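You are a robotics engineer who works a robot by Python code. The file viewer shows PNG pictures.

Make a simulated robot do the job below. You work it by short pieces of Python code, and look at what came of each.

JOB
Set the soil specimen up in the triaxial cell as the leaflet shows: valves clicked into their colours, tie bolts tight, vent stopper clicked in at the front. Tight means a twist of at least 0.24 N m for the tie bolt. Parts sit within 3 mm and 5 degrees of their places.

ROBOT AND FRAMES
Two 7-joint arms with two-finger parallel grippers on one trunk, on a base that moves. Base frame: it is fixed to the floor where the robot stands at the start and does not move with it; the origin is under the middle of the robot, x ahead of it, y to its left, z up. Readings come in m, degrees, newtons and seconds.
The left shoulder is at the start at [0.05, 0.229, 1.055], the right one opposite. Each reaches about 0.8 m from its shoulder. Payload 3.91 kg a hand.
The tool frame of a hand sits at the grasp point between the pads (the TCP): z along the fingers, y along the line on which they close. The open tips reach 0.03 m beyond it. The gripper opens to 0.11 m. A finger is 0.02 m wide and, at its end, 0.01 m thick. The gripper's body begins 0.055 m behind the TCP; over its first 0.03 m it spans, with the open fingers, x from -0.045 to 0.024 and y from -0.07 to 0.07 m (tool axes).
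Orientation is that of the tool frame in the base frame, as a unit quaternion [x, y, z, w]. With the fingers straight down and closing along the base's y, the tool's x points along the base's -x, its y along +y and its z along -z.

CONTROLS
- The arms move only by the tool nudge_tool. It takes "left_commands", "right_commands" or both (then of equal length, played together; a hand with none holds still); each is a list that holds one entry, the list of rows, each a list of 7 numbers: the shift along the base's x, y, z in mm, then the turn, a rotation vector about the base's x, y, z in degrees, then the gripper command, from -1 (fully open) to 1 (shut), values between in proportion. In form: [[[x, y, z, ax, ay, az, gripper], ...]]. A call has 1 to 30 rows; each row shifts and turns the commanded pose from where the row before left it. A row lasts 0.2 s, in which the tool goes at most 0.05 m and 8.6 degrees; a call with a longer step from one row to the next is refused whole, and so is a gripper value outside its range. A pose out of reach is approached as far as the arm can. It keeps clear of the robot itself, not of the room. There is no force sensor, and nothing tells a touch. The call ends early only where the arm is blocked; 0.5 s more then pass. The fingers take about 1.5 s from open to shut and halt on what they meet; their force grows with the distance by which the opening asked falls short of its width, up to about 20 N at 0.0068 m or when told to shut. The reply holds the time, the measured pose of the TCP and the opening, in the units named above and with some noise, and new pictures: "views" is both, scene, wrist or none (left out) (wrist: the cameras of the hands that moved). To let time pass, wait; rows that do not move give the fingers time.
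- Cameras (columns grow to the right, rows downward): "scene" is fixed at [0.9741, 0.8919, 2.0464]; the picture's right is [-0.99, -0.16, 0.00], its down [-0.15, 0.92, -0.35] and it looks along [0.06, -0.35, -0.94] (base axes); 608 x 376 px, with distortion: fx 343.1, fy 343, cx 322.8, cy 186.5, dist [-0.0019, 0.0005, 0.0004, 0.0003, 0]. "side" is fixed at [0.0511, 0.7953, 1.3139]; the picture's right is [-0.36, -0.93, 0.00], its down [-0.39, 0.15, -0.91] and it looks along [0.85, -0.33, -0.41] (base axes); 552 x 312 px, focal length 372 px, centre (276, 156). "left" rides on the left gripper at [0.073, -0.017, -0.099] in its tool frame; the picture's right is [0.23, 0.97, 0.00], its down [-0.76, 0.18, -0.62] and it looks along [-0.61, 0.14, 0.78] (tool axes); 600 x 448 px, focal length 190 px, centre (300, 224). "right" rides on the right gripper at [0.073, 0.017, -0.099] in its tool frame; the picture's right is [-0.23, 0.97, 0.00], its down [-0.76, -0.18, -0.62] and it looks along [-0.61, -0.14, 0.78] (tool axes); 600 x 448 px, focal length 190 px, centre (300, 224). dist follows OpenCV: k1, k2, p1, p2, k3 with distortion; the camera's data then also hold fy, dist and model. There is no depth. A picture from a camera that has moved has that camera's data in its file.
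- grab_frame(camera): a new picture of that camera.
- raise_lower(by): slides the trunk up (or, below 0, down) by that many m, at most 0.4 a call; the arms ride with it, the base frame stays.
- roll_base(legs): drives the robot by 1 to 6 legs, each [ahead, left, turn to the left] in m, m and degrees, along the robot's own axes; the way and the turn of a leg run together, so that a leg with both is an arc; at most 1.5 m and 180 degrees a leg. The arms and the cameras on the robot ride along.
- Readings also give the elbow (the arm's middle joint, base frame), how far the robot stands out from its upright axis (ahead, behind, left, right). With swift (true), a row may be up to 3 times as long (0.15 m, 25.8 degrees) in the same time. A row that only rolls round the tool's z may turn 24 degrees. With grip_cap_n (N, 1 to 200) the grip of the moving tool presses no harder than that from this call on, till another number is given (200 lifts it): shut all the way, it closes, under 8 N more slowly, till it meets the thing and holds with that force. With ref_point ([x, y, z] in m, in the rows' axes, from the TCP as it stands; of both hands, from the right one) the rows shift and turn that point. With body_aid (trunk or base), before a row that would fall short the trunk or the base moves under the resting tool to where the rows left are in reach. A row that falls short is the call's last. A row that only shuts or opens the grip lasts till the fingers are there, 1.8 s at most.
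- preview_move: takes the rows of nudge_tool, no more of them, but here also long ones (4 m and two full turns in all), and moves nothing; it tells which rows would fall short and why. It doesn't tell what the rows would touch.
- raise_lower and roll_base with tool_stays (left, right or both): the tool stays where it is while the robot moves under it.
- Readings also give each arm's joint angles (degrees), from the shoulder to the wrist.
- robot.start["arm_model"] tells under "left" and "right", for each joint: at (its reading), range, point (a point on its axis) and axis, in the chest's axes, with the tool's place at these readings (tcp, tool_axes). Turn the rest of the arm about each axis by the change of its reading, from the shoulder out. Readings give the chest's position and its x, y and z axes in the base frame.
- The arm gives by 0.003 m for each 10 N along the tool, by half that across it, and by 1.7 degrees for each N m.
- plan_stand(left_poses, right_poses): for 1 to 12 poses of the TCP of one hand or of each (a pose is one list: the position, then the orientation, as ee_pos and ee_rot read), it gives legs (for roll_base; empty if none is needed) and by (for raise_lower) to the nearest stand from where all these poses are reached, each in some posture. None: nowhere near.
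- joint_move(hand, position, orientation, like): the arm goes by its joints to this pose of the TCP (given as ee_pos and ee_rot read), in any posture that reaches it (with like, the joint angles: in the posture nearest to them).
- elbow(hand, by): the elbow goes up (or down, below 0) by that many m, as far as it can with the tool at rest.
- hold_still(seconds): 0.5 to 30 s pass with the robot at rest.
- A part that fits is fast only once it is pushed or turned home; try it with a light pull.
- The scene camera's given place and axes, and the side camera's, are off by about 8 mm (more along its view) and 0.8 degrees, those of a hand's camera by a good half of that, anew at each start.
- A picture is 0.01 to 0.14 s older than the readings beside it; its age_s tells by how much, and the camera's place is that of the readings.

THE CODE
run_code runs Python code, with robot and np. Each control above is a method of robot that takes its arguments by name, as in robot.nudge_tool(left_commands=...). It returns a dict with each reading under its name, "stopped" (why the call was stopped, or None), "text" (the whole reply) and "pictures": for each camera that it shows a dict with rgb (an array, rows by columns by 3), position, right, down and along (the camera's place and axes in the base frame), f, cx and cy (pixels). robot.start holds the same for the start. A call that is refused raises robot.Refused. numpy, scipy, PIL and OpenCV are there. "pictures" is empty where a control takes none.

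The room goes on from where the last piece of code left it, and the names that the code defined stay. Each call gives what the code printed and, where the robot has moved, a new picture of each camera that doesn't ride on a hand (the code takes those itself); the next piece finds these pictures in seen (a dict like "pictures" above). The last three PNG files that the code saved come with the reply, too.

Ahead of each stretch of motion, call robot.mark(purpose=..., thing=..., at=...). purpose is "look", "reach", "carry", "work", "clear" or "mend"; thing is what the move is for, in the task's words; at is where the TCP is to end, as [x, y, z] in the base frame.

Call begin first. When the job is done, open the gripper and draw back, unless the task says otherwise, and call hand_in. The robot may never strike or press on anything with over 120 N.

Request:
begin()

```text
The code runs in /workdir/runs/start0.
time_s: 0.0
left_ee_pos: [0.3784, 0.1759, 1.0928]
left_ee_rot: [-0.001, 1.0, 0.0, 0.0]
left_gripper_width: 0.1101
left_joint angles: [111.0, 42.2, -72.4, 105.1, -64.6, 115.2, -108.8]
left_elbow: [0.2752, 0.4217, 1.1472]
right_ee_pos: [0.3342, -0.1111, 1.0556]
right_ee_rot: [-0.001, 1.0, 0.0, 0.0]
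right_gripper_width: 0.11
right_joint angles: [100.1, 32.4, -62.5, 114.9, -66.5, 115.2, -90.0]
right_elbow: [0.3168, -0.3801, 1.1094]
trunk travel left (down, up): [-0.275, 0.228]
robot x, y, heading: [0.0026, -0.0004, -0.1]
stands out: [0.423, 0.295, 0.491, 0.448]
chest position: [-0.0011, -0.0003, 1.0555]
chest axes: [[1.0, 0.0, 0.0], [0.0, 1.0, 0.0], [0.0, 0.0, 1.0]]
at 0 s; pictures: scene, side
```

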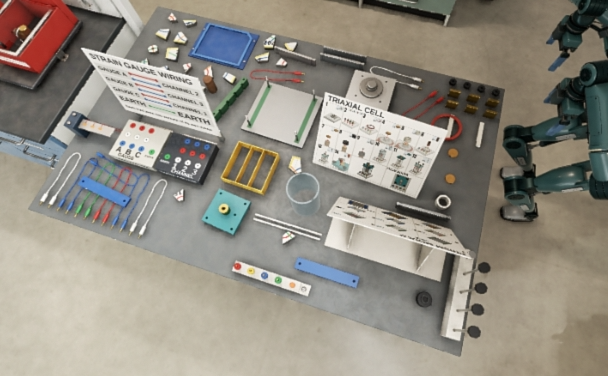

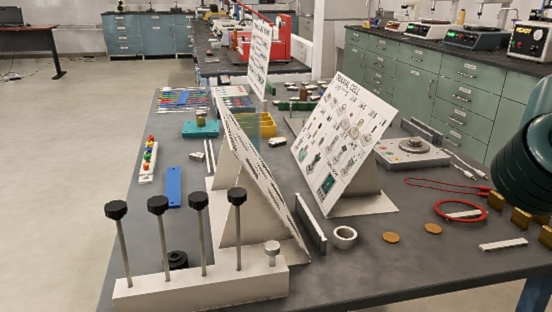

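```python
import cv2, numpy as np
from PIL import Image
print(robot.start.keys())
print(robot.start['text'])
print(robot.start['arm_model'])
for k,v in robot.start['pictures'].items():
    print(k,{a:b for a,b in v.items() if a!='rgb'})
def save(name,rgb,s=1,box=None):
    if box is not None:
        rgb=rgb[box[1]:box[3],box[0]:box[2]]
    im=Image.fromarray(rgb)
    if s!=1: im=im.resize((int(im.width*s),int(im.height*s)),Image.LANCZOS)
    im.save(name)
L=robot.grab_frame(camera='left')['pictures']['left']
R=robot.grab_frame(camera='right')['pictures']['right']
save('l.png',L['rgb'],2);save('r.png',R['rgb'],2)
save('s.png',robot.start['pictures']['scene']['rgb'],3)
print({a:b for a,b in L.items() if a!='rgb'})
print({a:b for a,b in R.items() if a!='rgb'})
```

```text
dict_keys(['stopped', 'text', 'time_s', 'left_ee_pos', 'left_ee_rot', 'left_gripper_width', 'left_joint angles', 'left_elbow', 'right_ee_pos', 'right_ee_rot', 'right_gripper_width', 'right_joint angles', 'right_elbow', 'trunk travel left (down, up)', 'robot x, y, heading', 'stands out', 'chest position', 'chest axes', 'pictures', 'arm_model'])
time_s: 0.0
left_ee_pos: [0.3784, 0.1759, 1.0928]
left_ee_rot: [-0.001, 1.0, 0.0, 0.0]
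left_gripper_width: 0.1101
left_joint angles: [111.0, 42.2, -72.4, 105.1, -64.6, 115.2, -108.8]
left_elbow: [0.2752, 0.4217, 1.1472]
right_ee_pos: [0.3342, -0.1111, 1.0556]
right_ee_rot: [-0.001, 1.0, 0.0, 0.0]
right_gripper_width: 0.11
right_joint angles: [100.1, 32.4, -62.5, 114.9, -66.5, 115.2, -90.0]
right_elbow: [0.3168, -0.3801, 1.1094]
trunk travel left (down, up): [-0.275, 0.228]
robot x, y, heading: [0.0026, -0.0004, -0.1]
stands out: [0.423, 0.295, 0.491, 0.448]
chest position: [-0.0011, -0.0003, 1.0555]
chest axes: [[1.0, 0.0, 0.0], [0.0, 1.0, 0.0], [0.0, 0.0, 1.0]]
{'left': {'at': [110.96, 42.23, -72.37, 105.09, -64.56, 115.16, -108.8], 'range': [[-66.0, 170.0], [-23.0, 147.0], [-147.0, 147.0], [2.0, 144.0], [-164.0, 164.0], [-115.0, 115.0], [-172.0, 172.0]], 'point': [[0.05, 0.1646, 0.0], [0.05, 0.229, 0.0], [0.1143, 0.2915, 0.0246], [0.2742, 0.4232, 0.0924], [0.3182, 0.3503, 0.141], [0.3779, 0.1756, 0.2277], [0.3779, 0.1756, 0.1727]], 'axis': [[0.0, -1.0, 0.0], [-0.3577, 0.0, 0.9338], [-0.6915, -0.6721, -0.2649], [0.531, -0.2242, -0.8172], [-0.2929, 0.8563, -0.4253], [0.9461, 0.3238, 0.0003], [-0.0003, 0.0001, 1.0]], 'slides': [False, False, False, False, False, False, False], 'tcp': [0.378, 0.1756, 0.0377], 'tool_axes': [[-1.0, -0.0016, -0.0003], [-0.0016, 1.0, -0.0001], [0.0003, -0.0001, -1.0]]}, 'right': {'at': [100.09, 32.36, -62.53, 114.87, -66.54, 115.16, -90.04], 'range': [[-66.0, 170.0], [-23.0, 147.0], [-147.0, 147.0], [2.0, 144.0], [-164.0, 164.0], [-115.0, 115.0], [-172.0, 172.0]], 'point': [[0.05, -0.1646, 0.0], [0.05, -0.229, 0.0], [0.1273, -0.2788, 0.0138], [0.3156, -0.3799, 0.0566], [0.334, -0.2964, 0.1046], [0.3342, -0.1118, 0.1914], [0.3342, -0.1118, 0.1364]], 'axis': [[0.0, -1.0, 0.0], [0.1751, 0.0, -0.9845], [0.8317, -0.5352, 0.1479], [-0.3984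, -0.3896, 0.8303], [0.0011, 0.9051, 0.4252], [-1.0, 0.0011, 0.0002], [-0.0002, 0.0, -1.0]], 'slides': [False, False, False, False, False, False, False], 'tcp': [0.3342, -0.1118, 0.0014], 'tool_axes': [[-1.0, 0.0004, 0.0002], [0.0004, 1.0, 0.0], [-0.0002, 0.0, -1.0]]}}
scene {'position': array([0.9741, 0.8919, 2.0464]), 'right': array([-0.9868, -0.1618,  0.    ]), 'down': array([-0.1513,  0.9227, -0.3547]), 'along': array([ 0.0574, -0.35  , -0.935 ]), 'f': 343.1, 'cx': 322.8, 'cy': 186.5, 'fy': 343.0, 'dist': array([-0.0019,  0.0005,  0.0004,  0.0003,  0.    ]), 'model': 'radial', 'age_s': 0.051}
right {'position': array([ 0.2605, -0.093 ,  1.1551]), 'right': array([0.2296, 0.9733, 0.0016]), 'down': array([ 0.7607, -0.1805,  0.6234]), 'along': array([ 0.607 , -0.1419, -0.7819]), 'f': 190.0, 'cx': 300.0, 'cy': 224.0, 'age_s': 0.031}
left {'position': array([0.3054, 0.1582, 1.1918]), 'right': array([-2.291e-01,  9.734e-01,  7.000e-04]), 'down': array([0.7613, 0.1788, 0.6233]), 'along': array([ 0.6065,  0.1433, -0.7821]), 'f': 190.0, 'cx': 300.0, 'cy': 224.0, 'age_s': 0.046}
side {'position': array([0.0511, 0.7953, 1.3139]), 'right': array([-0.3599, -0.933 ,  0.    ]), 'down': array([-0.385 ,  0.1485, -0.9109]), 'along': array([ 0.8499, -0.3278, -0.4126]), 'f': 371.9, 'cx': 276.0, 'cy': 156.0, 'age_s': 0.06}
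{'position': array([0.3054, 0.1582, 1.1918]), 'right': array([-2.291e-01,  9.734e-01,  7.000e-04]), 'down': array([0.7613, 0.1788, 0.6233]), 'along': array([ 0.6065,  0.1433, -0.7821]), 'f': 190.0, 'cx': 300.0, 'cy': 224.0, 'age_s': 0.046}
{'position': array([ 0.2605, -0.093 ,  1.1551]), 'right': array([0.2296, 0.9733, 0.0016]), 'down': array([ 0.7607, -0.1805,  0.6234]), 'along': array([ 0.607 , -0.1419, -0.7819]), 'f': 190.0, 'cx': 300.0, 'cy': 224.0, 'age_s': 0.031}
at 0 s; pictures: l.png, r.png, s.png
```

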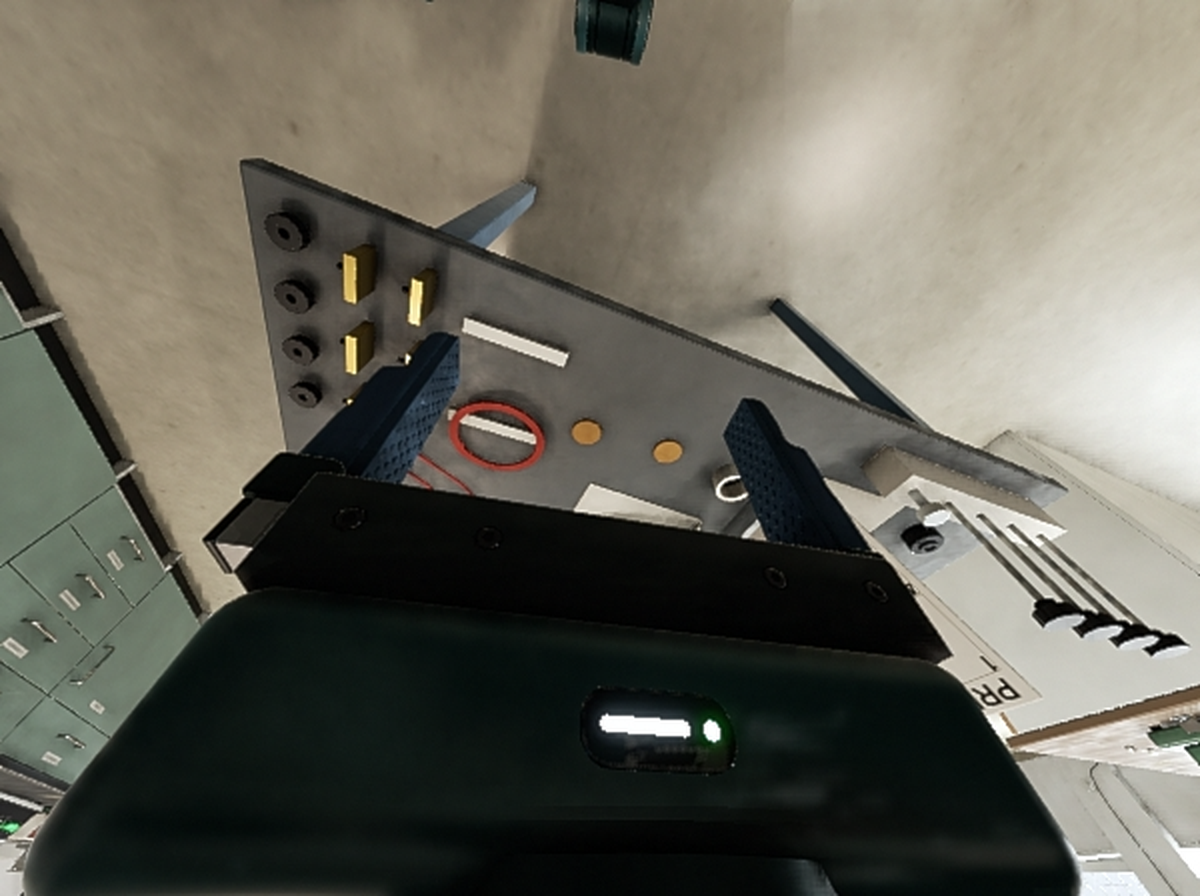

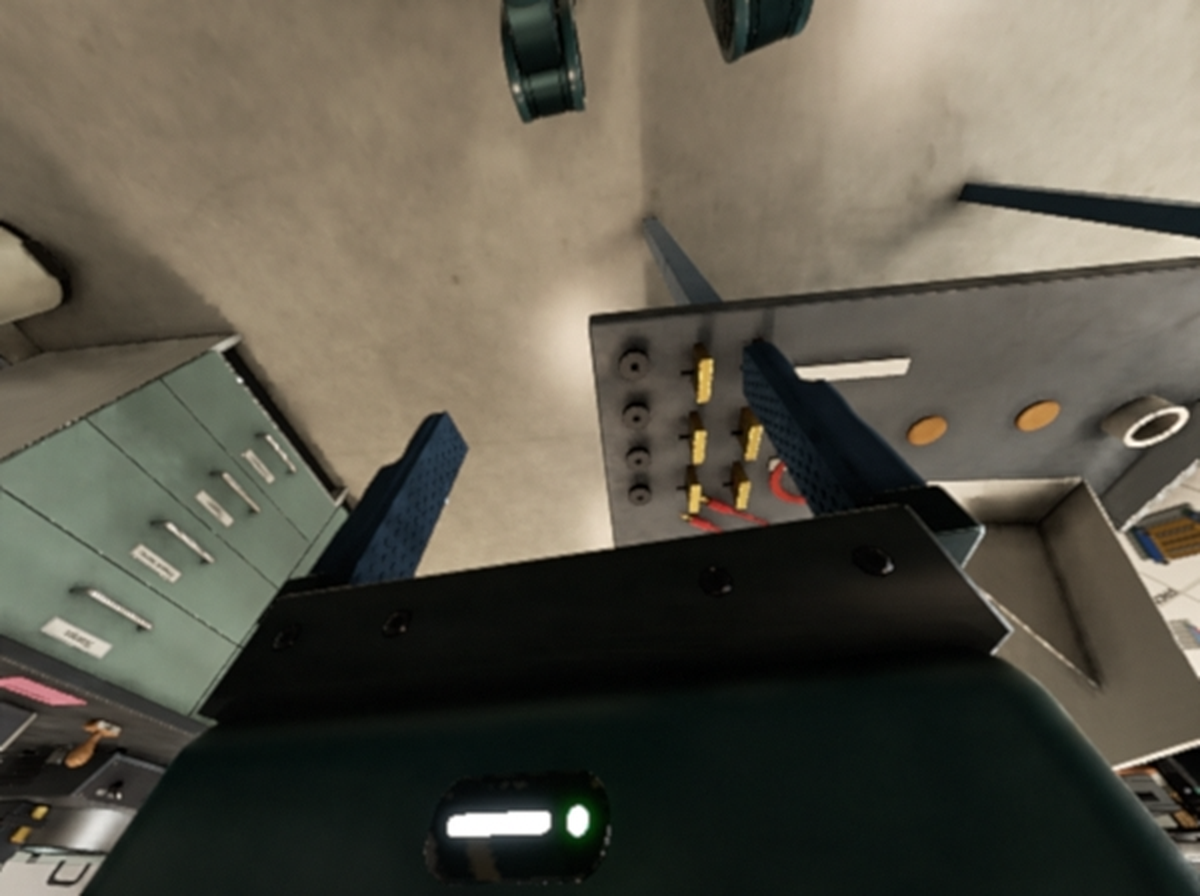

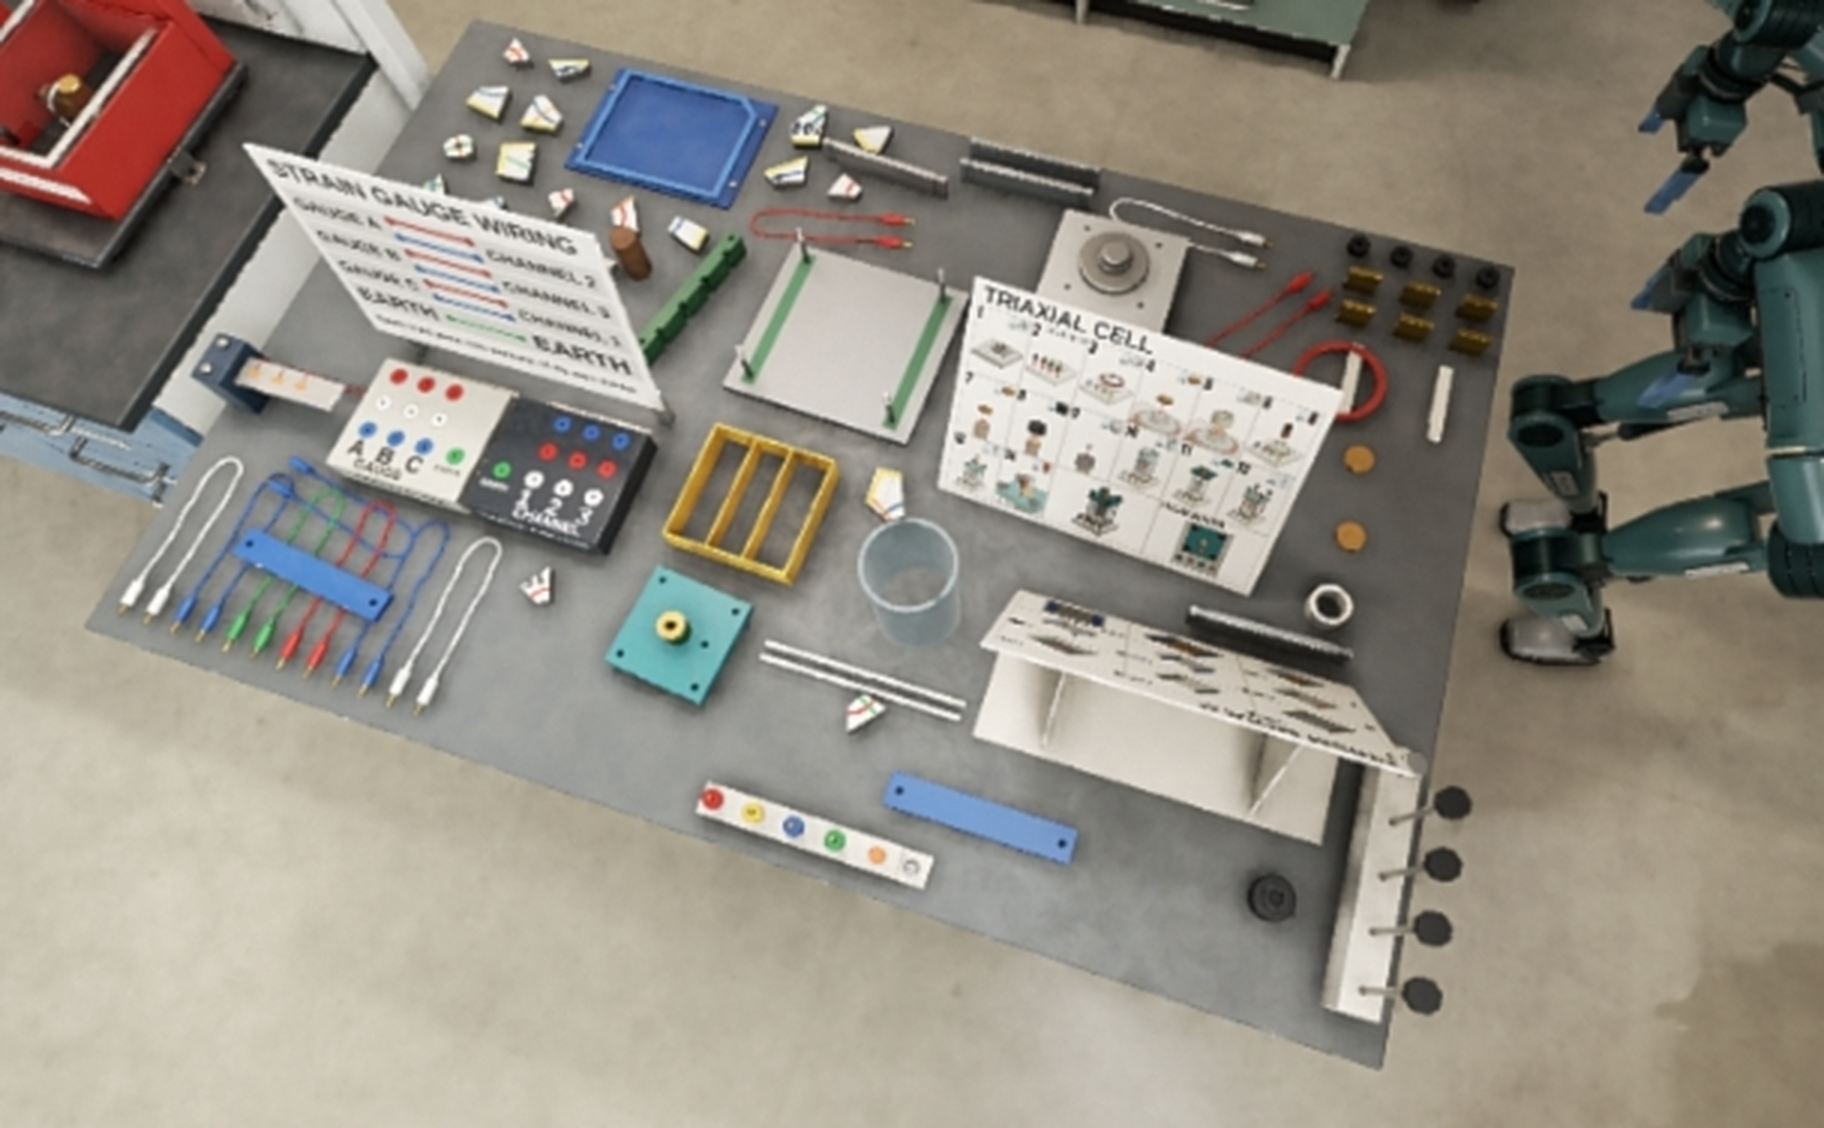

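```python
def avg(cam,n=8):
    ps=[robot.grab_frame(camera=cam)['pictures'][cam] for i in range(n)]
    p=dict(ps[-1]); p['rgb']=np.mean([q['rgb'].astype(float) for q in ps],0).round().astype(np.uint8)
    return p
S0=avg('scene',12); D0=avg('side',12)
save('a.png',S0['rgb'],9,(305,85,455,205))
save('b.png',D0['rgb'],7,(280,60,470,230))
save('c.png',D0['rgb'],3)
print(robot.grab_frame(camera='side')['text'])
```

```text
taken
at 0 s; pictures: a.png, b.png, c.png
```

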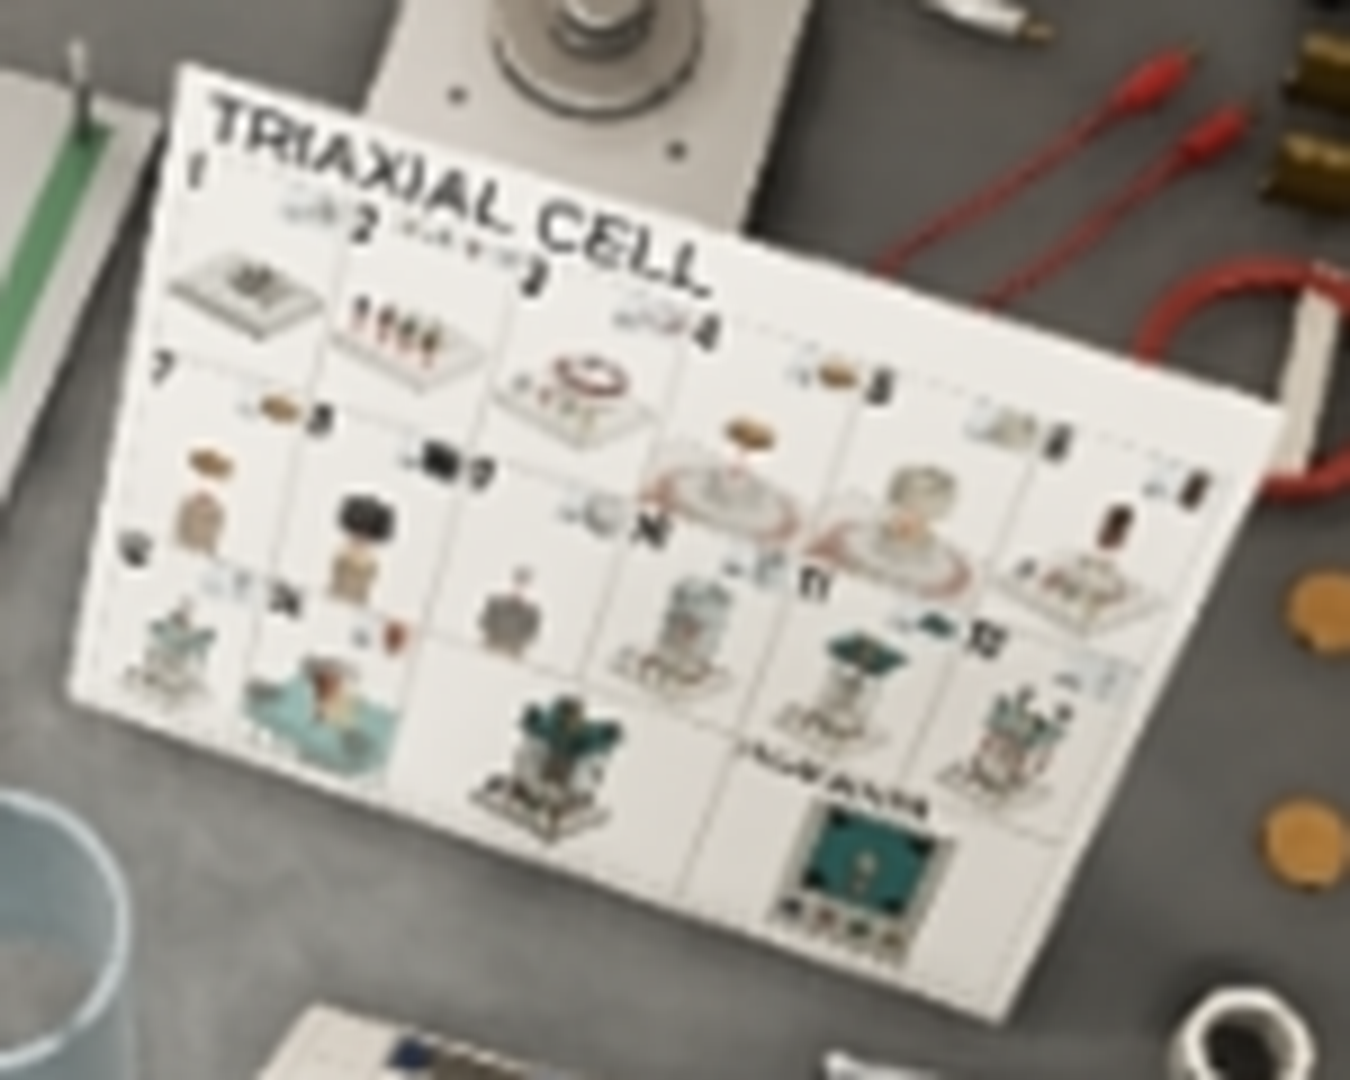

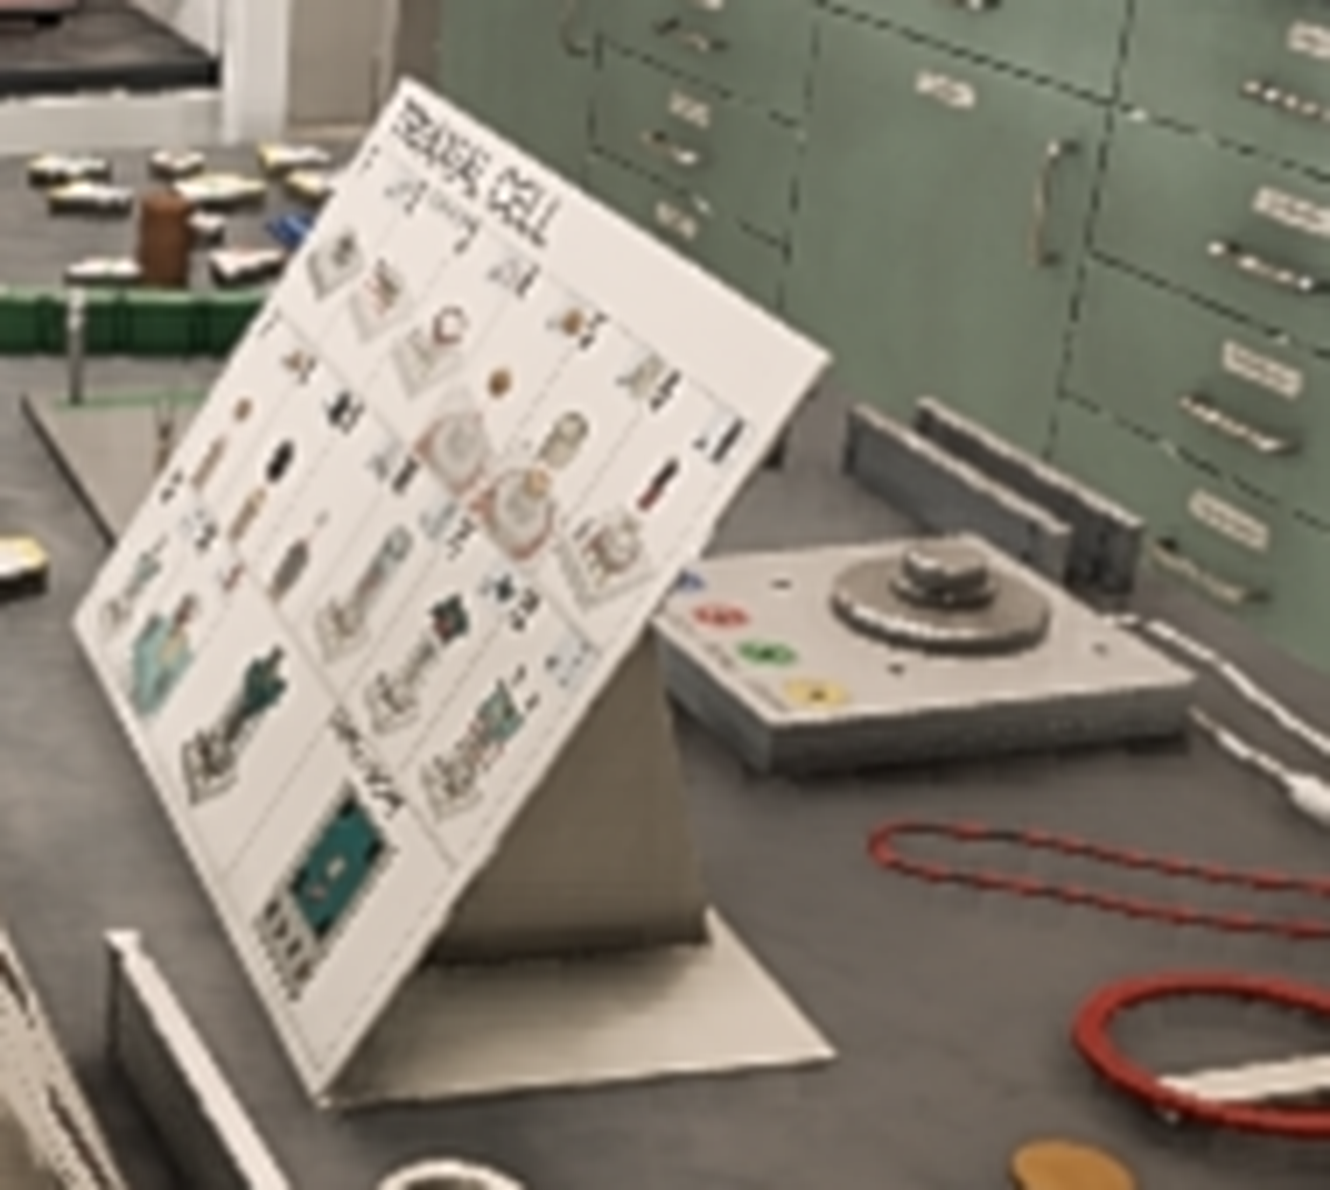

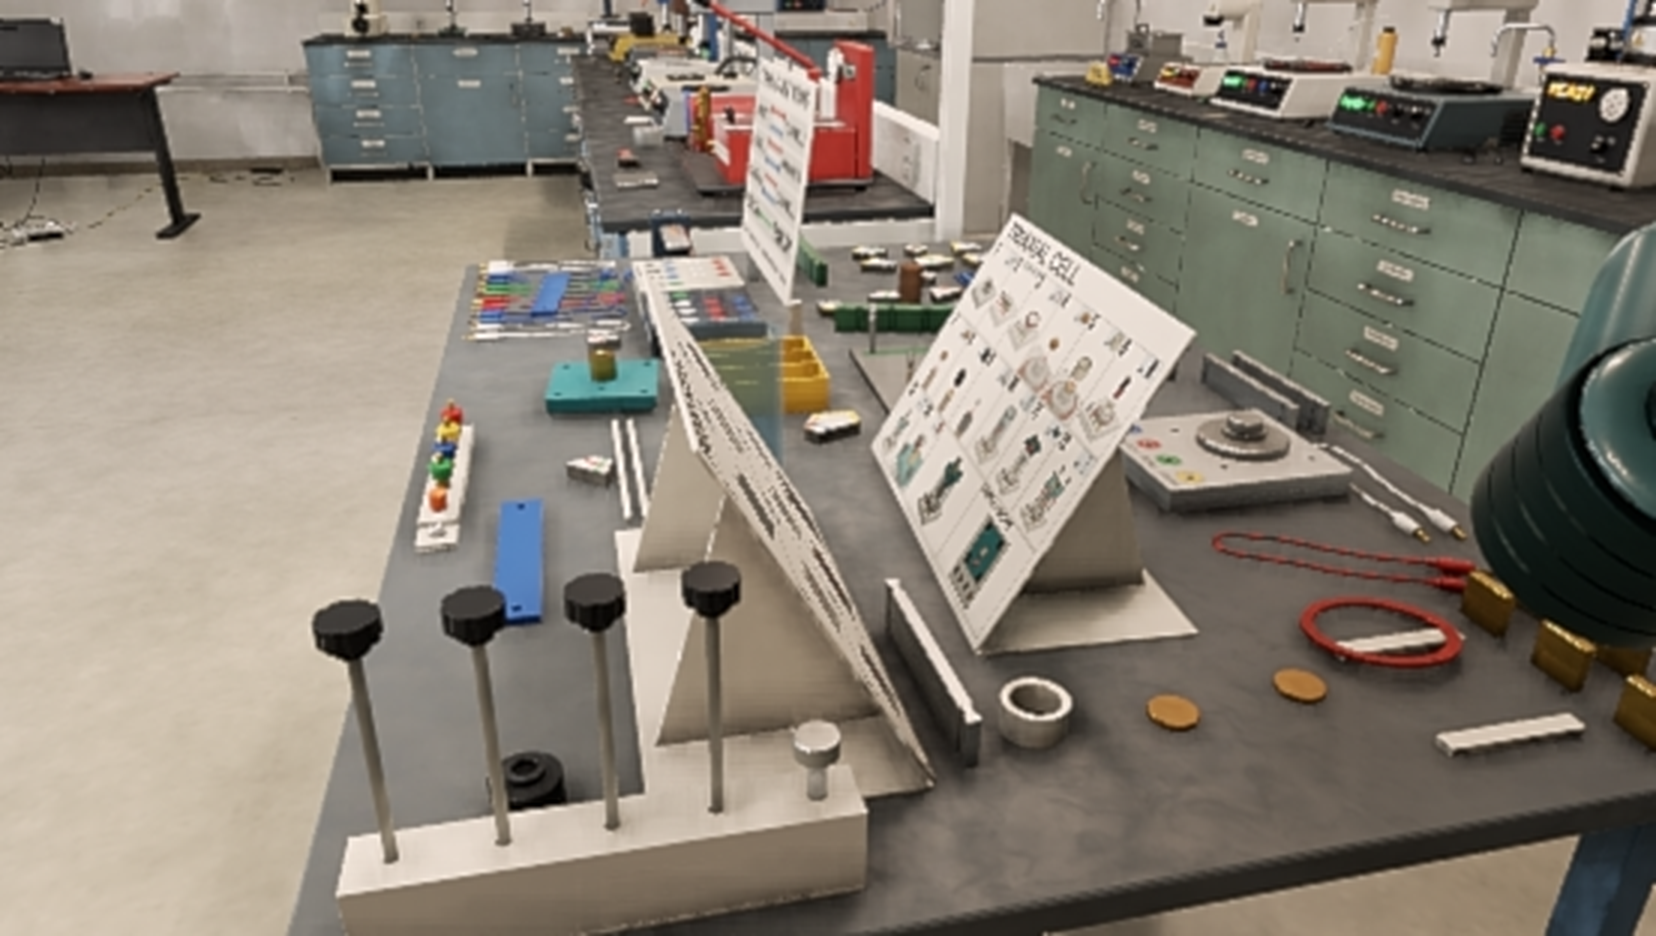

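```python
from scipy.spatial.transform import Rotation as Rot
from scipy.optimize import least_squares
np.set_printoptions(precision=4,suppress=True,linewidth=160)
def ray(p,u,v):
    x=(u-p['cx'])/p['f']; y=(v-p['cy'])/p.get('fy',p['f'])
    d=p['right']*x+p['down']*y+p['along']
    return np.array(p['position'],float),d/np.linalg.norm(d)
def onz(p,u,v,z):
    o,d=ray(p,u,v); return o+d*(z-o[2])/d[2]
def proj(p,X):
    X=np.asarray(X,float)-p['position']
    z=X@p['along']
    return np.stack([p['cx']+p['f']*(X@p['right'])/z,p['cy']+p.get('fy',p['f'])*(X@p['down'])/z],-1)
def tri(*obs):
    A=np.zeros((3,3));b=np.zeros(3)
    for p,u,v in obs:
        o,d=ray(p,u,v); M=np.eye(3)-np.outer(d,d); A+=M;b+=M@o
    X=np.linalg.solve(A,b)
    return X,[np.round(proj(p,X)-[u,v],1) for p,u,v in obs]
pairs={'stone1':((1358,459),(1300,685)),'stone2':((1350,535),(1173,711)),'sleeve top':((1329,606),(1035,694)),
'knob1':((1453,802),(711,575)),'knob2':((1443,864),(595,586)),'knob3':((1433,928),(472,600)),'knob4':((1422,996),(347,613)),
'ped':((1112,255),(1244,417)),'leafTL':((975,277),(1013,214)),'leafTR':((1342,391),(1196,332)),'leafBR':((1249,595),(979,653)),'leafBL':((938,487),(872,446)),
'spec':((624,239),(910,265)),'boss':((670,626),(601,352)),'cap':((1275,898),(527,764)),'orange':((877,856),(438,494)),'red':((712,800),(452,405)),'ram':((1416,763),(817,735)),
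'tableFL':((86,627),(470,264))}
for k,(a,b) in pairs.items():
    print(k,tri((S0,a[0]/3,a[1]/3),(D0,b[0]/3,b[1]/3)))
```

```text
stone1 (array([0.5674, 0.216 , 0.8257]), [array([-0.5,  0.8]), array([ 1.5, -0.7])])
stone2 (array([0.574 , 0.326 , 0.8265]), [array([-0.4,  0.6]), array([ 1.2, -0.5])])
sleeve top (array([0.6014, 0.4299, 0.8475]), [array([ 0.2, -0.5]), array([-0.8,  0.3])])
knob1 (array([0.5314, 0.6786, 1.0307]), [array([ 0.4, -1.7]), array([-3.2,  1.1])])
knob2 (array([0.5414, 0.737 , 1.0308]), [array([ 0.2, -2.4]), array([-4.5,  1.4])])
knob3 (array([0.551 , 0.7959, 1.0302]), [array([ 0. , -2.8]), array([-5.2,  1.3])])
knob4 (array([0.5614, 0.8547, 1.0298]), [array([-0.3, -3.6]), array([-7. ,  1.5])])
ped (array([ 0.9245, -0.0192,  0.8727]), [array([-0.2,  0.3]), array([ 0.4, -0.3])])
leafTL (array([1.0817, 0.1893, 1.0729]), [array([ 0., -0.]), array([-0.1,  0. ])])
leafTR (array([0.6695, 0.2739, 1.0751]), [array([-0.4,  0.5]), array([ 0.8, -0.5])])
leafBR (array([0.6935, 0.4225, 0.8225]), [array([ 0.1, -0.3]), array([-0.5,  0.2])])
leafBL (array([1.1048, 0.3376, 0.8204]), [array([ 0.1, -0.4]), array([-0.4,  0.2])])
spec (array([1.5839, 0.0711, 0.8896]), [array([ 0.2, -0.5]), array([-0.4,  0.2])])
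boss (array([1.3827, 0.5884, 0.8734]), [array([ 0.4, -1.4]), array([-1.4,  0.4])])
cap (array([0.6485, 0.7768, 0.8505]), [array([ 0.1, -2.3]), array([-4. ,  1.2])])
orange (array([1.0917, 0.8042, 0.8463]), [array([ 0.3, -2.1]), array([-2.5,  0.5])])
red (array([1.2855, 0.7754, 0.8642]), [array([ 0.5, -2.1]), array([-2.2,  0.5])])
ram (array([0.524 , 0.6226, 0.9217]), [array([ 0.2, -0.9]), array([-1.7,  0.7])])
tableFL (array([2.1161, 0.6918, 0.8224]), [array([ 0.7, -1.9]), array([-1.4,  0.3])])
at 0 s; pictures: none, as the robot has not moved
```

```python
def ortho(p,x0,x1,y0,y1,z,res,grid=None,name=None):
    # image: right = +x, up = +y
    xs=np.arange(x0,x1,res); ys=np.arange(y1,y0,-res)
    X,Y=np.meshgrid(xs,ys); P=np.stack([X,Y,np.full_like(X,z)],-1)
    uv=proj(p,P).astype(np.float32)
    im=cv2.remap(p['rgb'],uv[...,0]-0.5,uv[...,1]-0.5,cv2.INTER_CUBIC)
    im=np.ascontiguousarray(im)
    if grid:
        for x in np.arange(np.ceil(x0/grid)*grid,x1,grid):
            c=int(round((x-x0)/res)); cv2.line(im,(c,0),(c,12),(255,255,0),1); cv2.putText(im,'%.2f'%x,(c-14,24),0,0.4,(255,255,0),1)
            for y in np.arange(np.ceil(y0/grid)*grid,y1,grid):
                r=int(round((y1-y)/res)); cv2.drawMarker(im,(c,r),(0,255,255),cv2.MARKER_CROSS,5,1)
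        for y in np.arange(np.ceil(y0/grid)*grid,y1,grid):
            r=int(round((y1-y)/res)); cv2.putText(im,'%.2f'%y,(0,r+4),0,0.4,(255,255,0),1)
    if name: Image.fromarray(im).save(name)
    return im
ortho(S0,0.2,2.3,-0.6,1.15,0.82,0.0013,0.1,'a.png')
for k,(u,v) in {'c1':(1514,268),'c2':(1383,1068),'c3':(86,627),'c4':(473,21)}.items(): print(k,onz(S0,u/3,v/3,0.82))
ortho(S0,-1.0,3.2,-1.6,2.0,0.0,0.003,0.5,'b.png');
```

```text
c1 [ 0.3527 -0.1326  0.82  ]
c2 [0.5159 0.937  0.82  ]
c3 [2.1175 0.6989 0.82  ]
c4 [ 1.9749 -0.3437  0.82  ]
at 0 s; pictures: a.png, b.png
```

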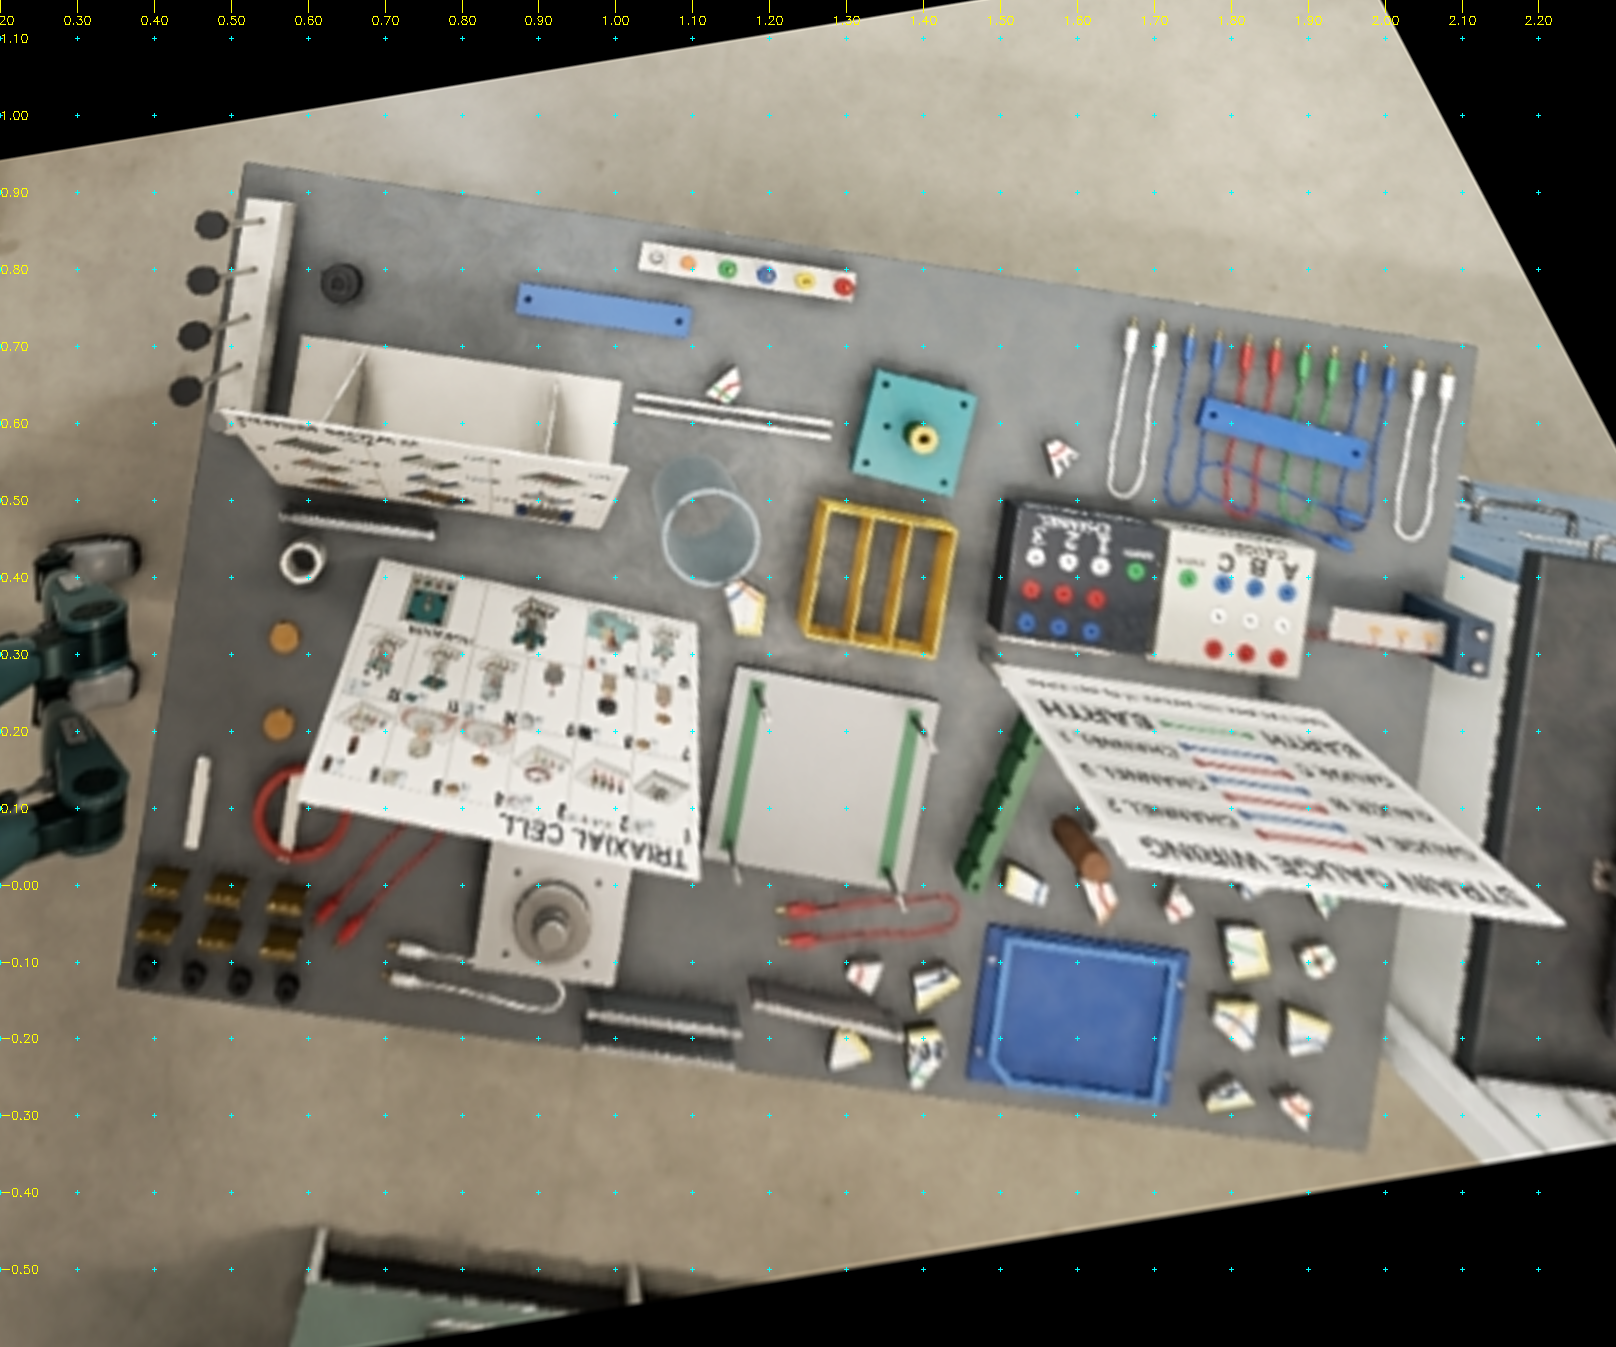

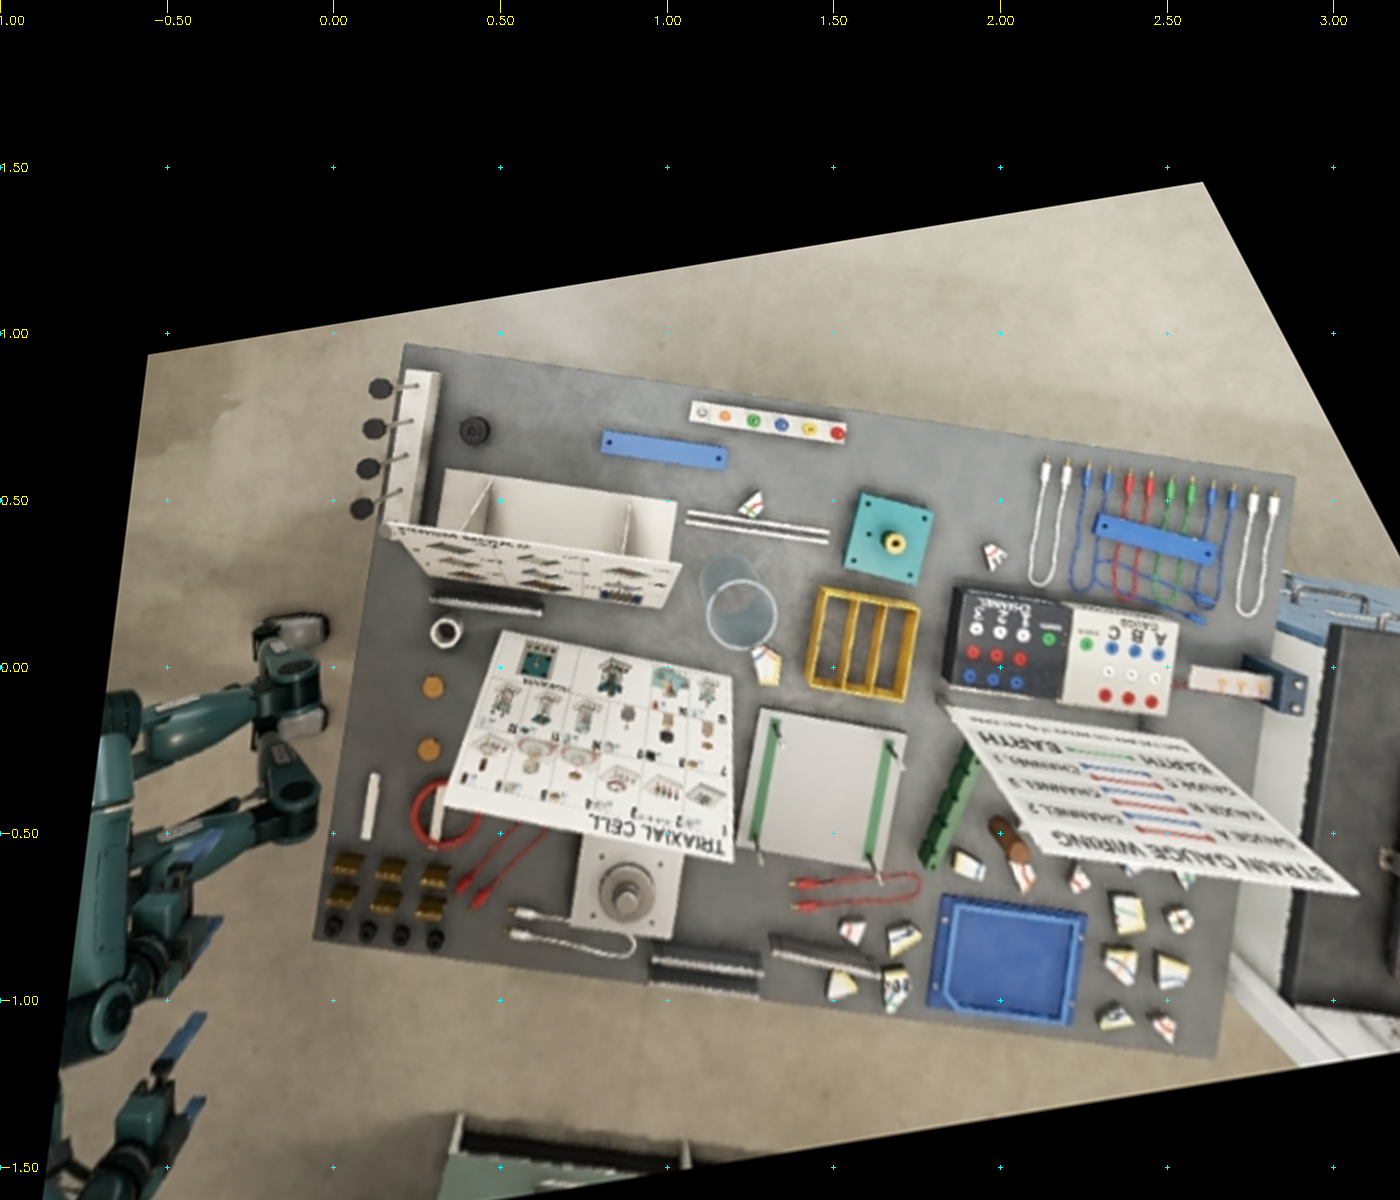

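```python
def montage(items,name,cols=2):
    ims=[]
    for rgb,box,s in items:
        im=Image.fromarray(rgb[box[1]:box[3],box[0]:box[2]]); ims.append(im.resize((int(im.width*s),int(im.height*s)),Image.BICUBIC))
    w=max(i.width for i in ims);h=max(i.height for i in ims)
    rows=(len(ims)+cols-1)//cols
    M=Image.new('RGB',(w*cols,h*rows))
    for k,i in enumerate(ims): M.paste(i,((k%cols)*w,(k//cols)*h))
    M.save(name)
montage([(D0['rgb'],(125,125,185,190),10),(D0['rgb'],(420,185,500,235),9),(S0['rgb'],(228,252,318,302),8),(S0['rgb'],(425,105,490,165),10)],'a.png')
montage([(D0['rgb'],(150,230,210,280),10),(D0['rgb'],(250,205,370,275),6),(D0['rgb'],(170,100,270,160),7),(D0['rgb'],(365,115,460,175),7)],'b.png')
```

```text
at 0 s; pictures: a.png, b.png
```

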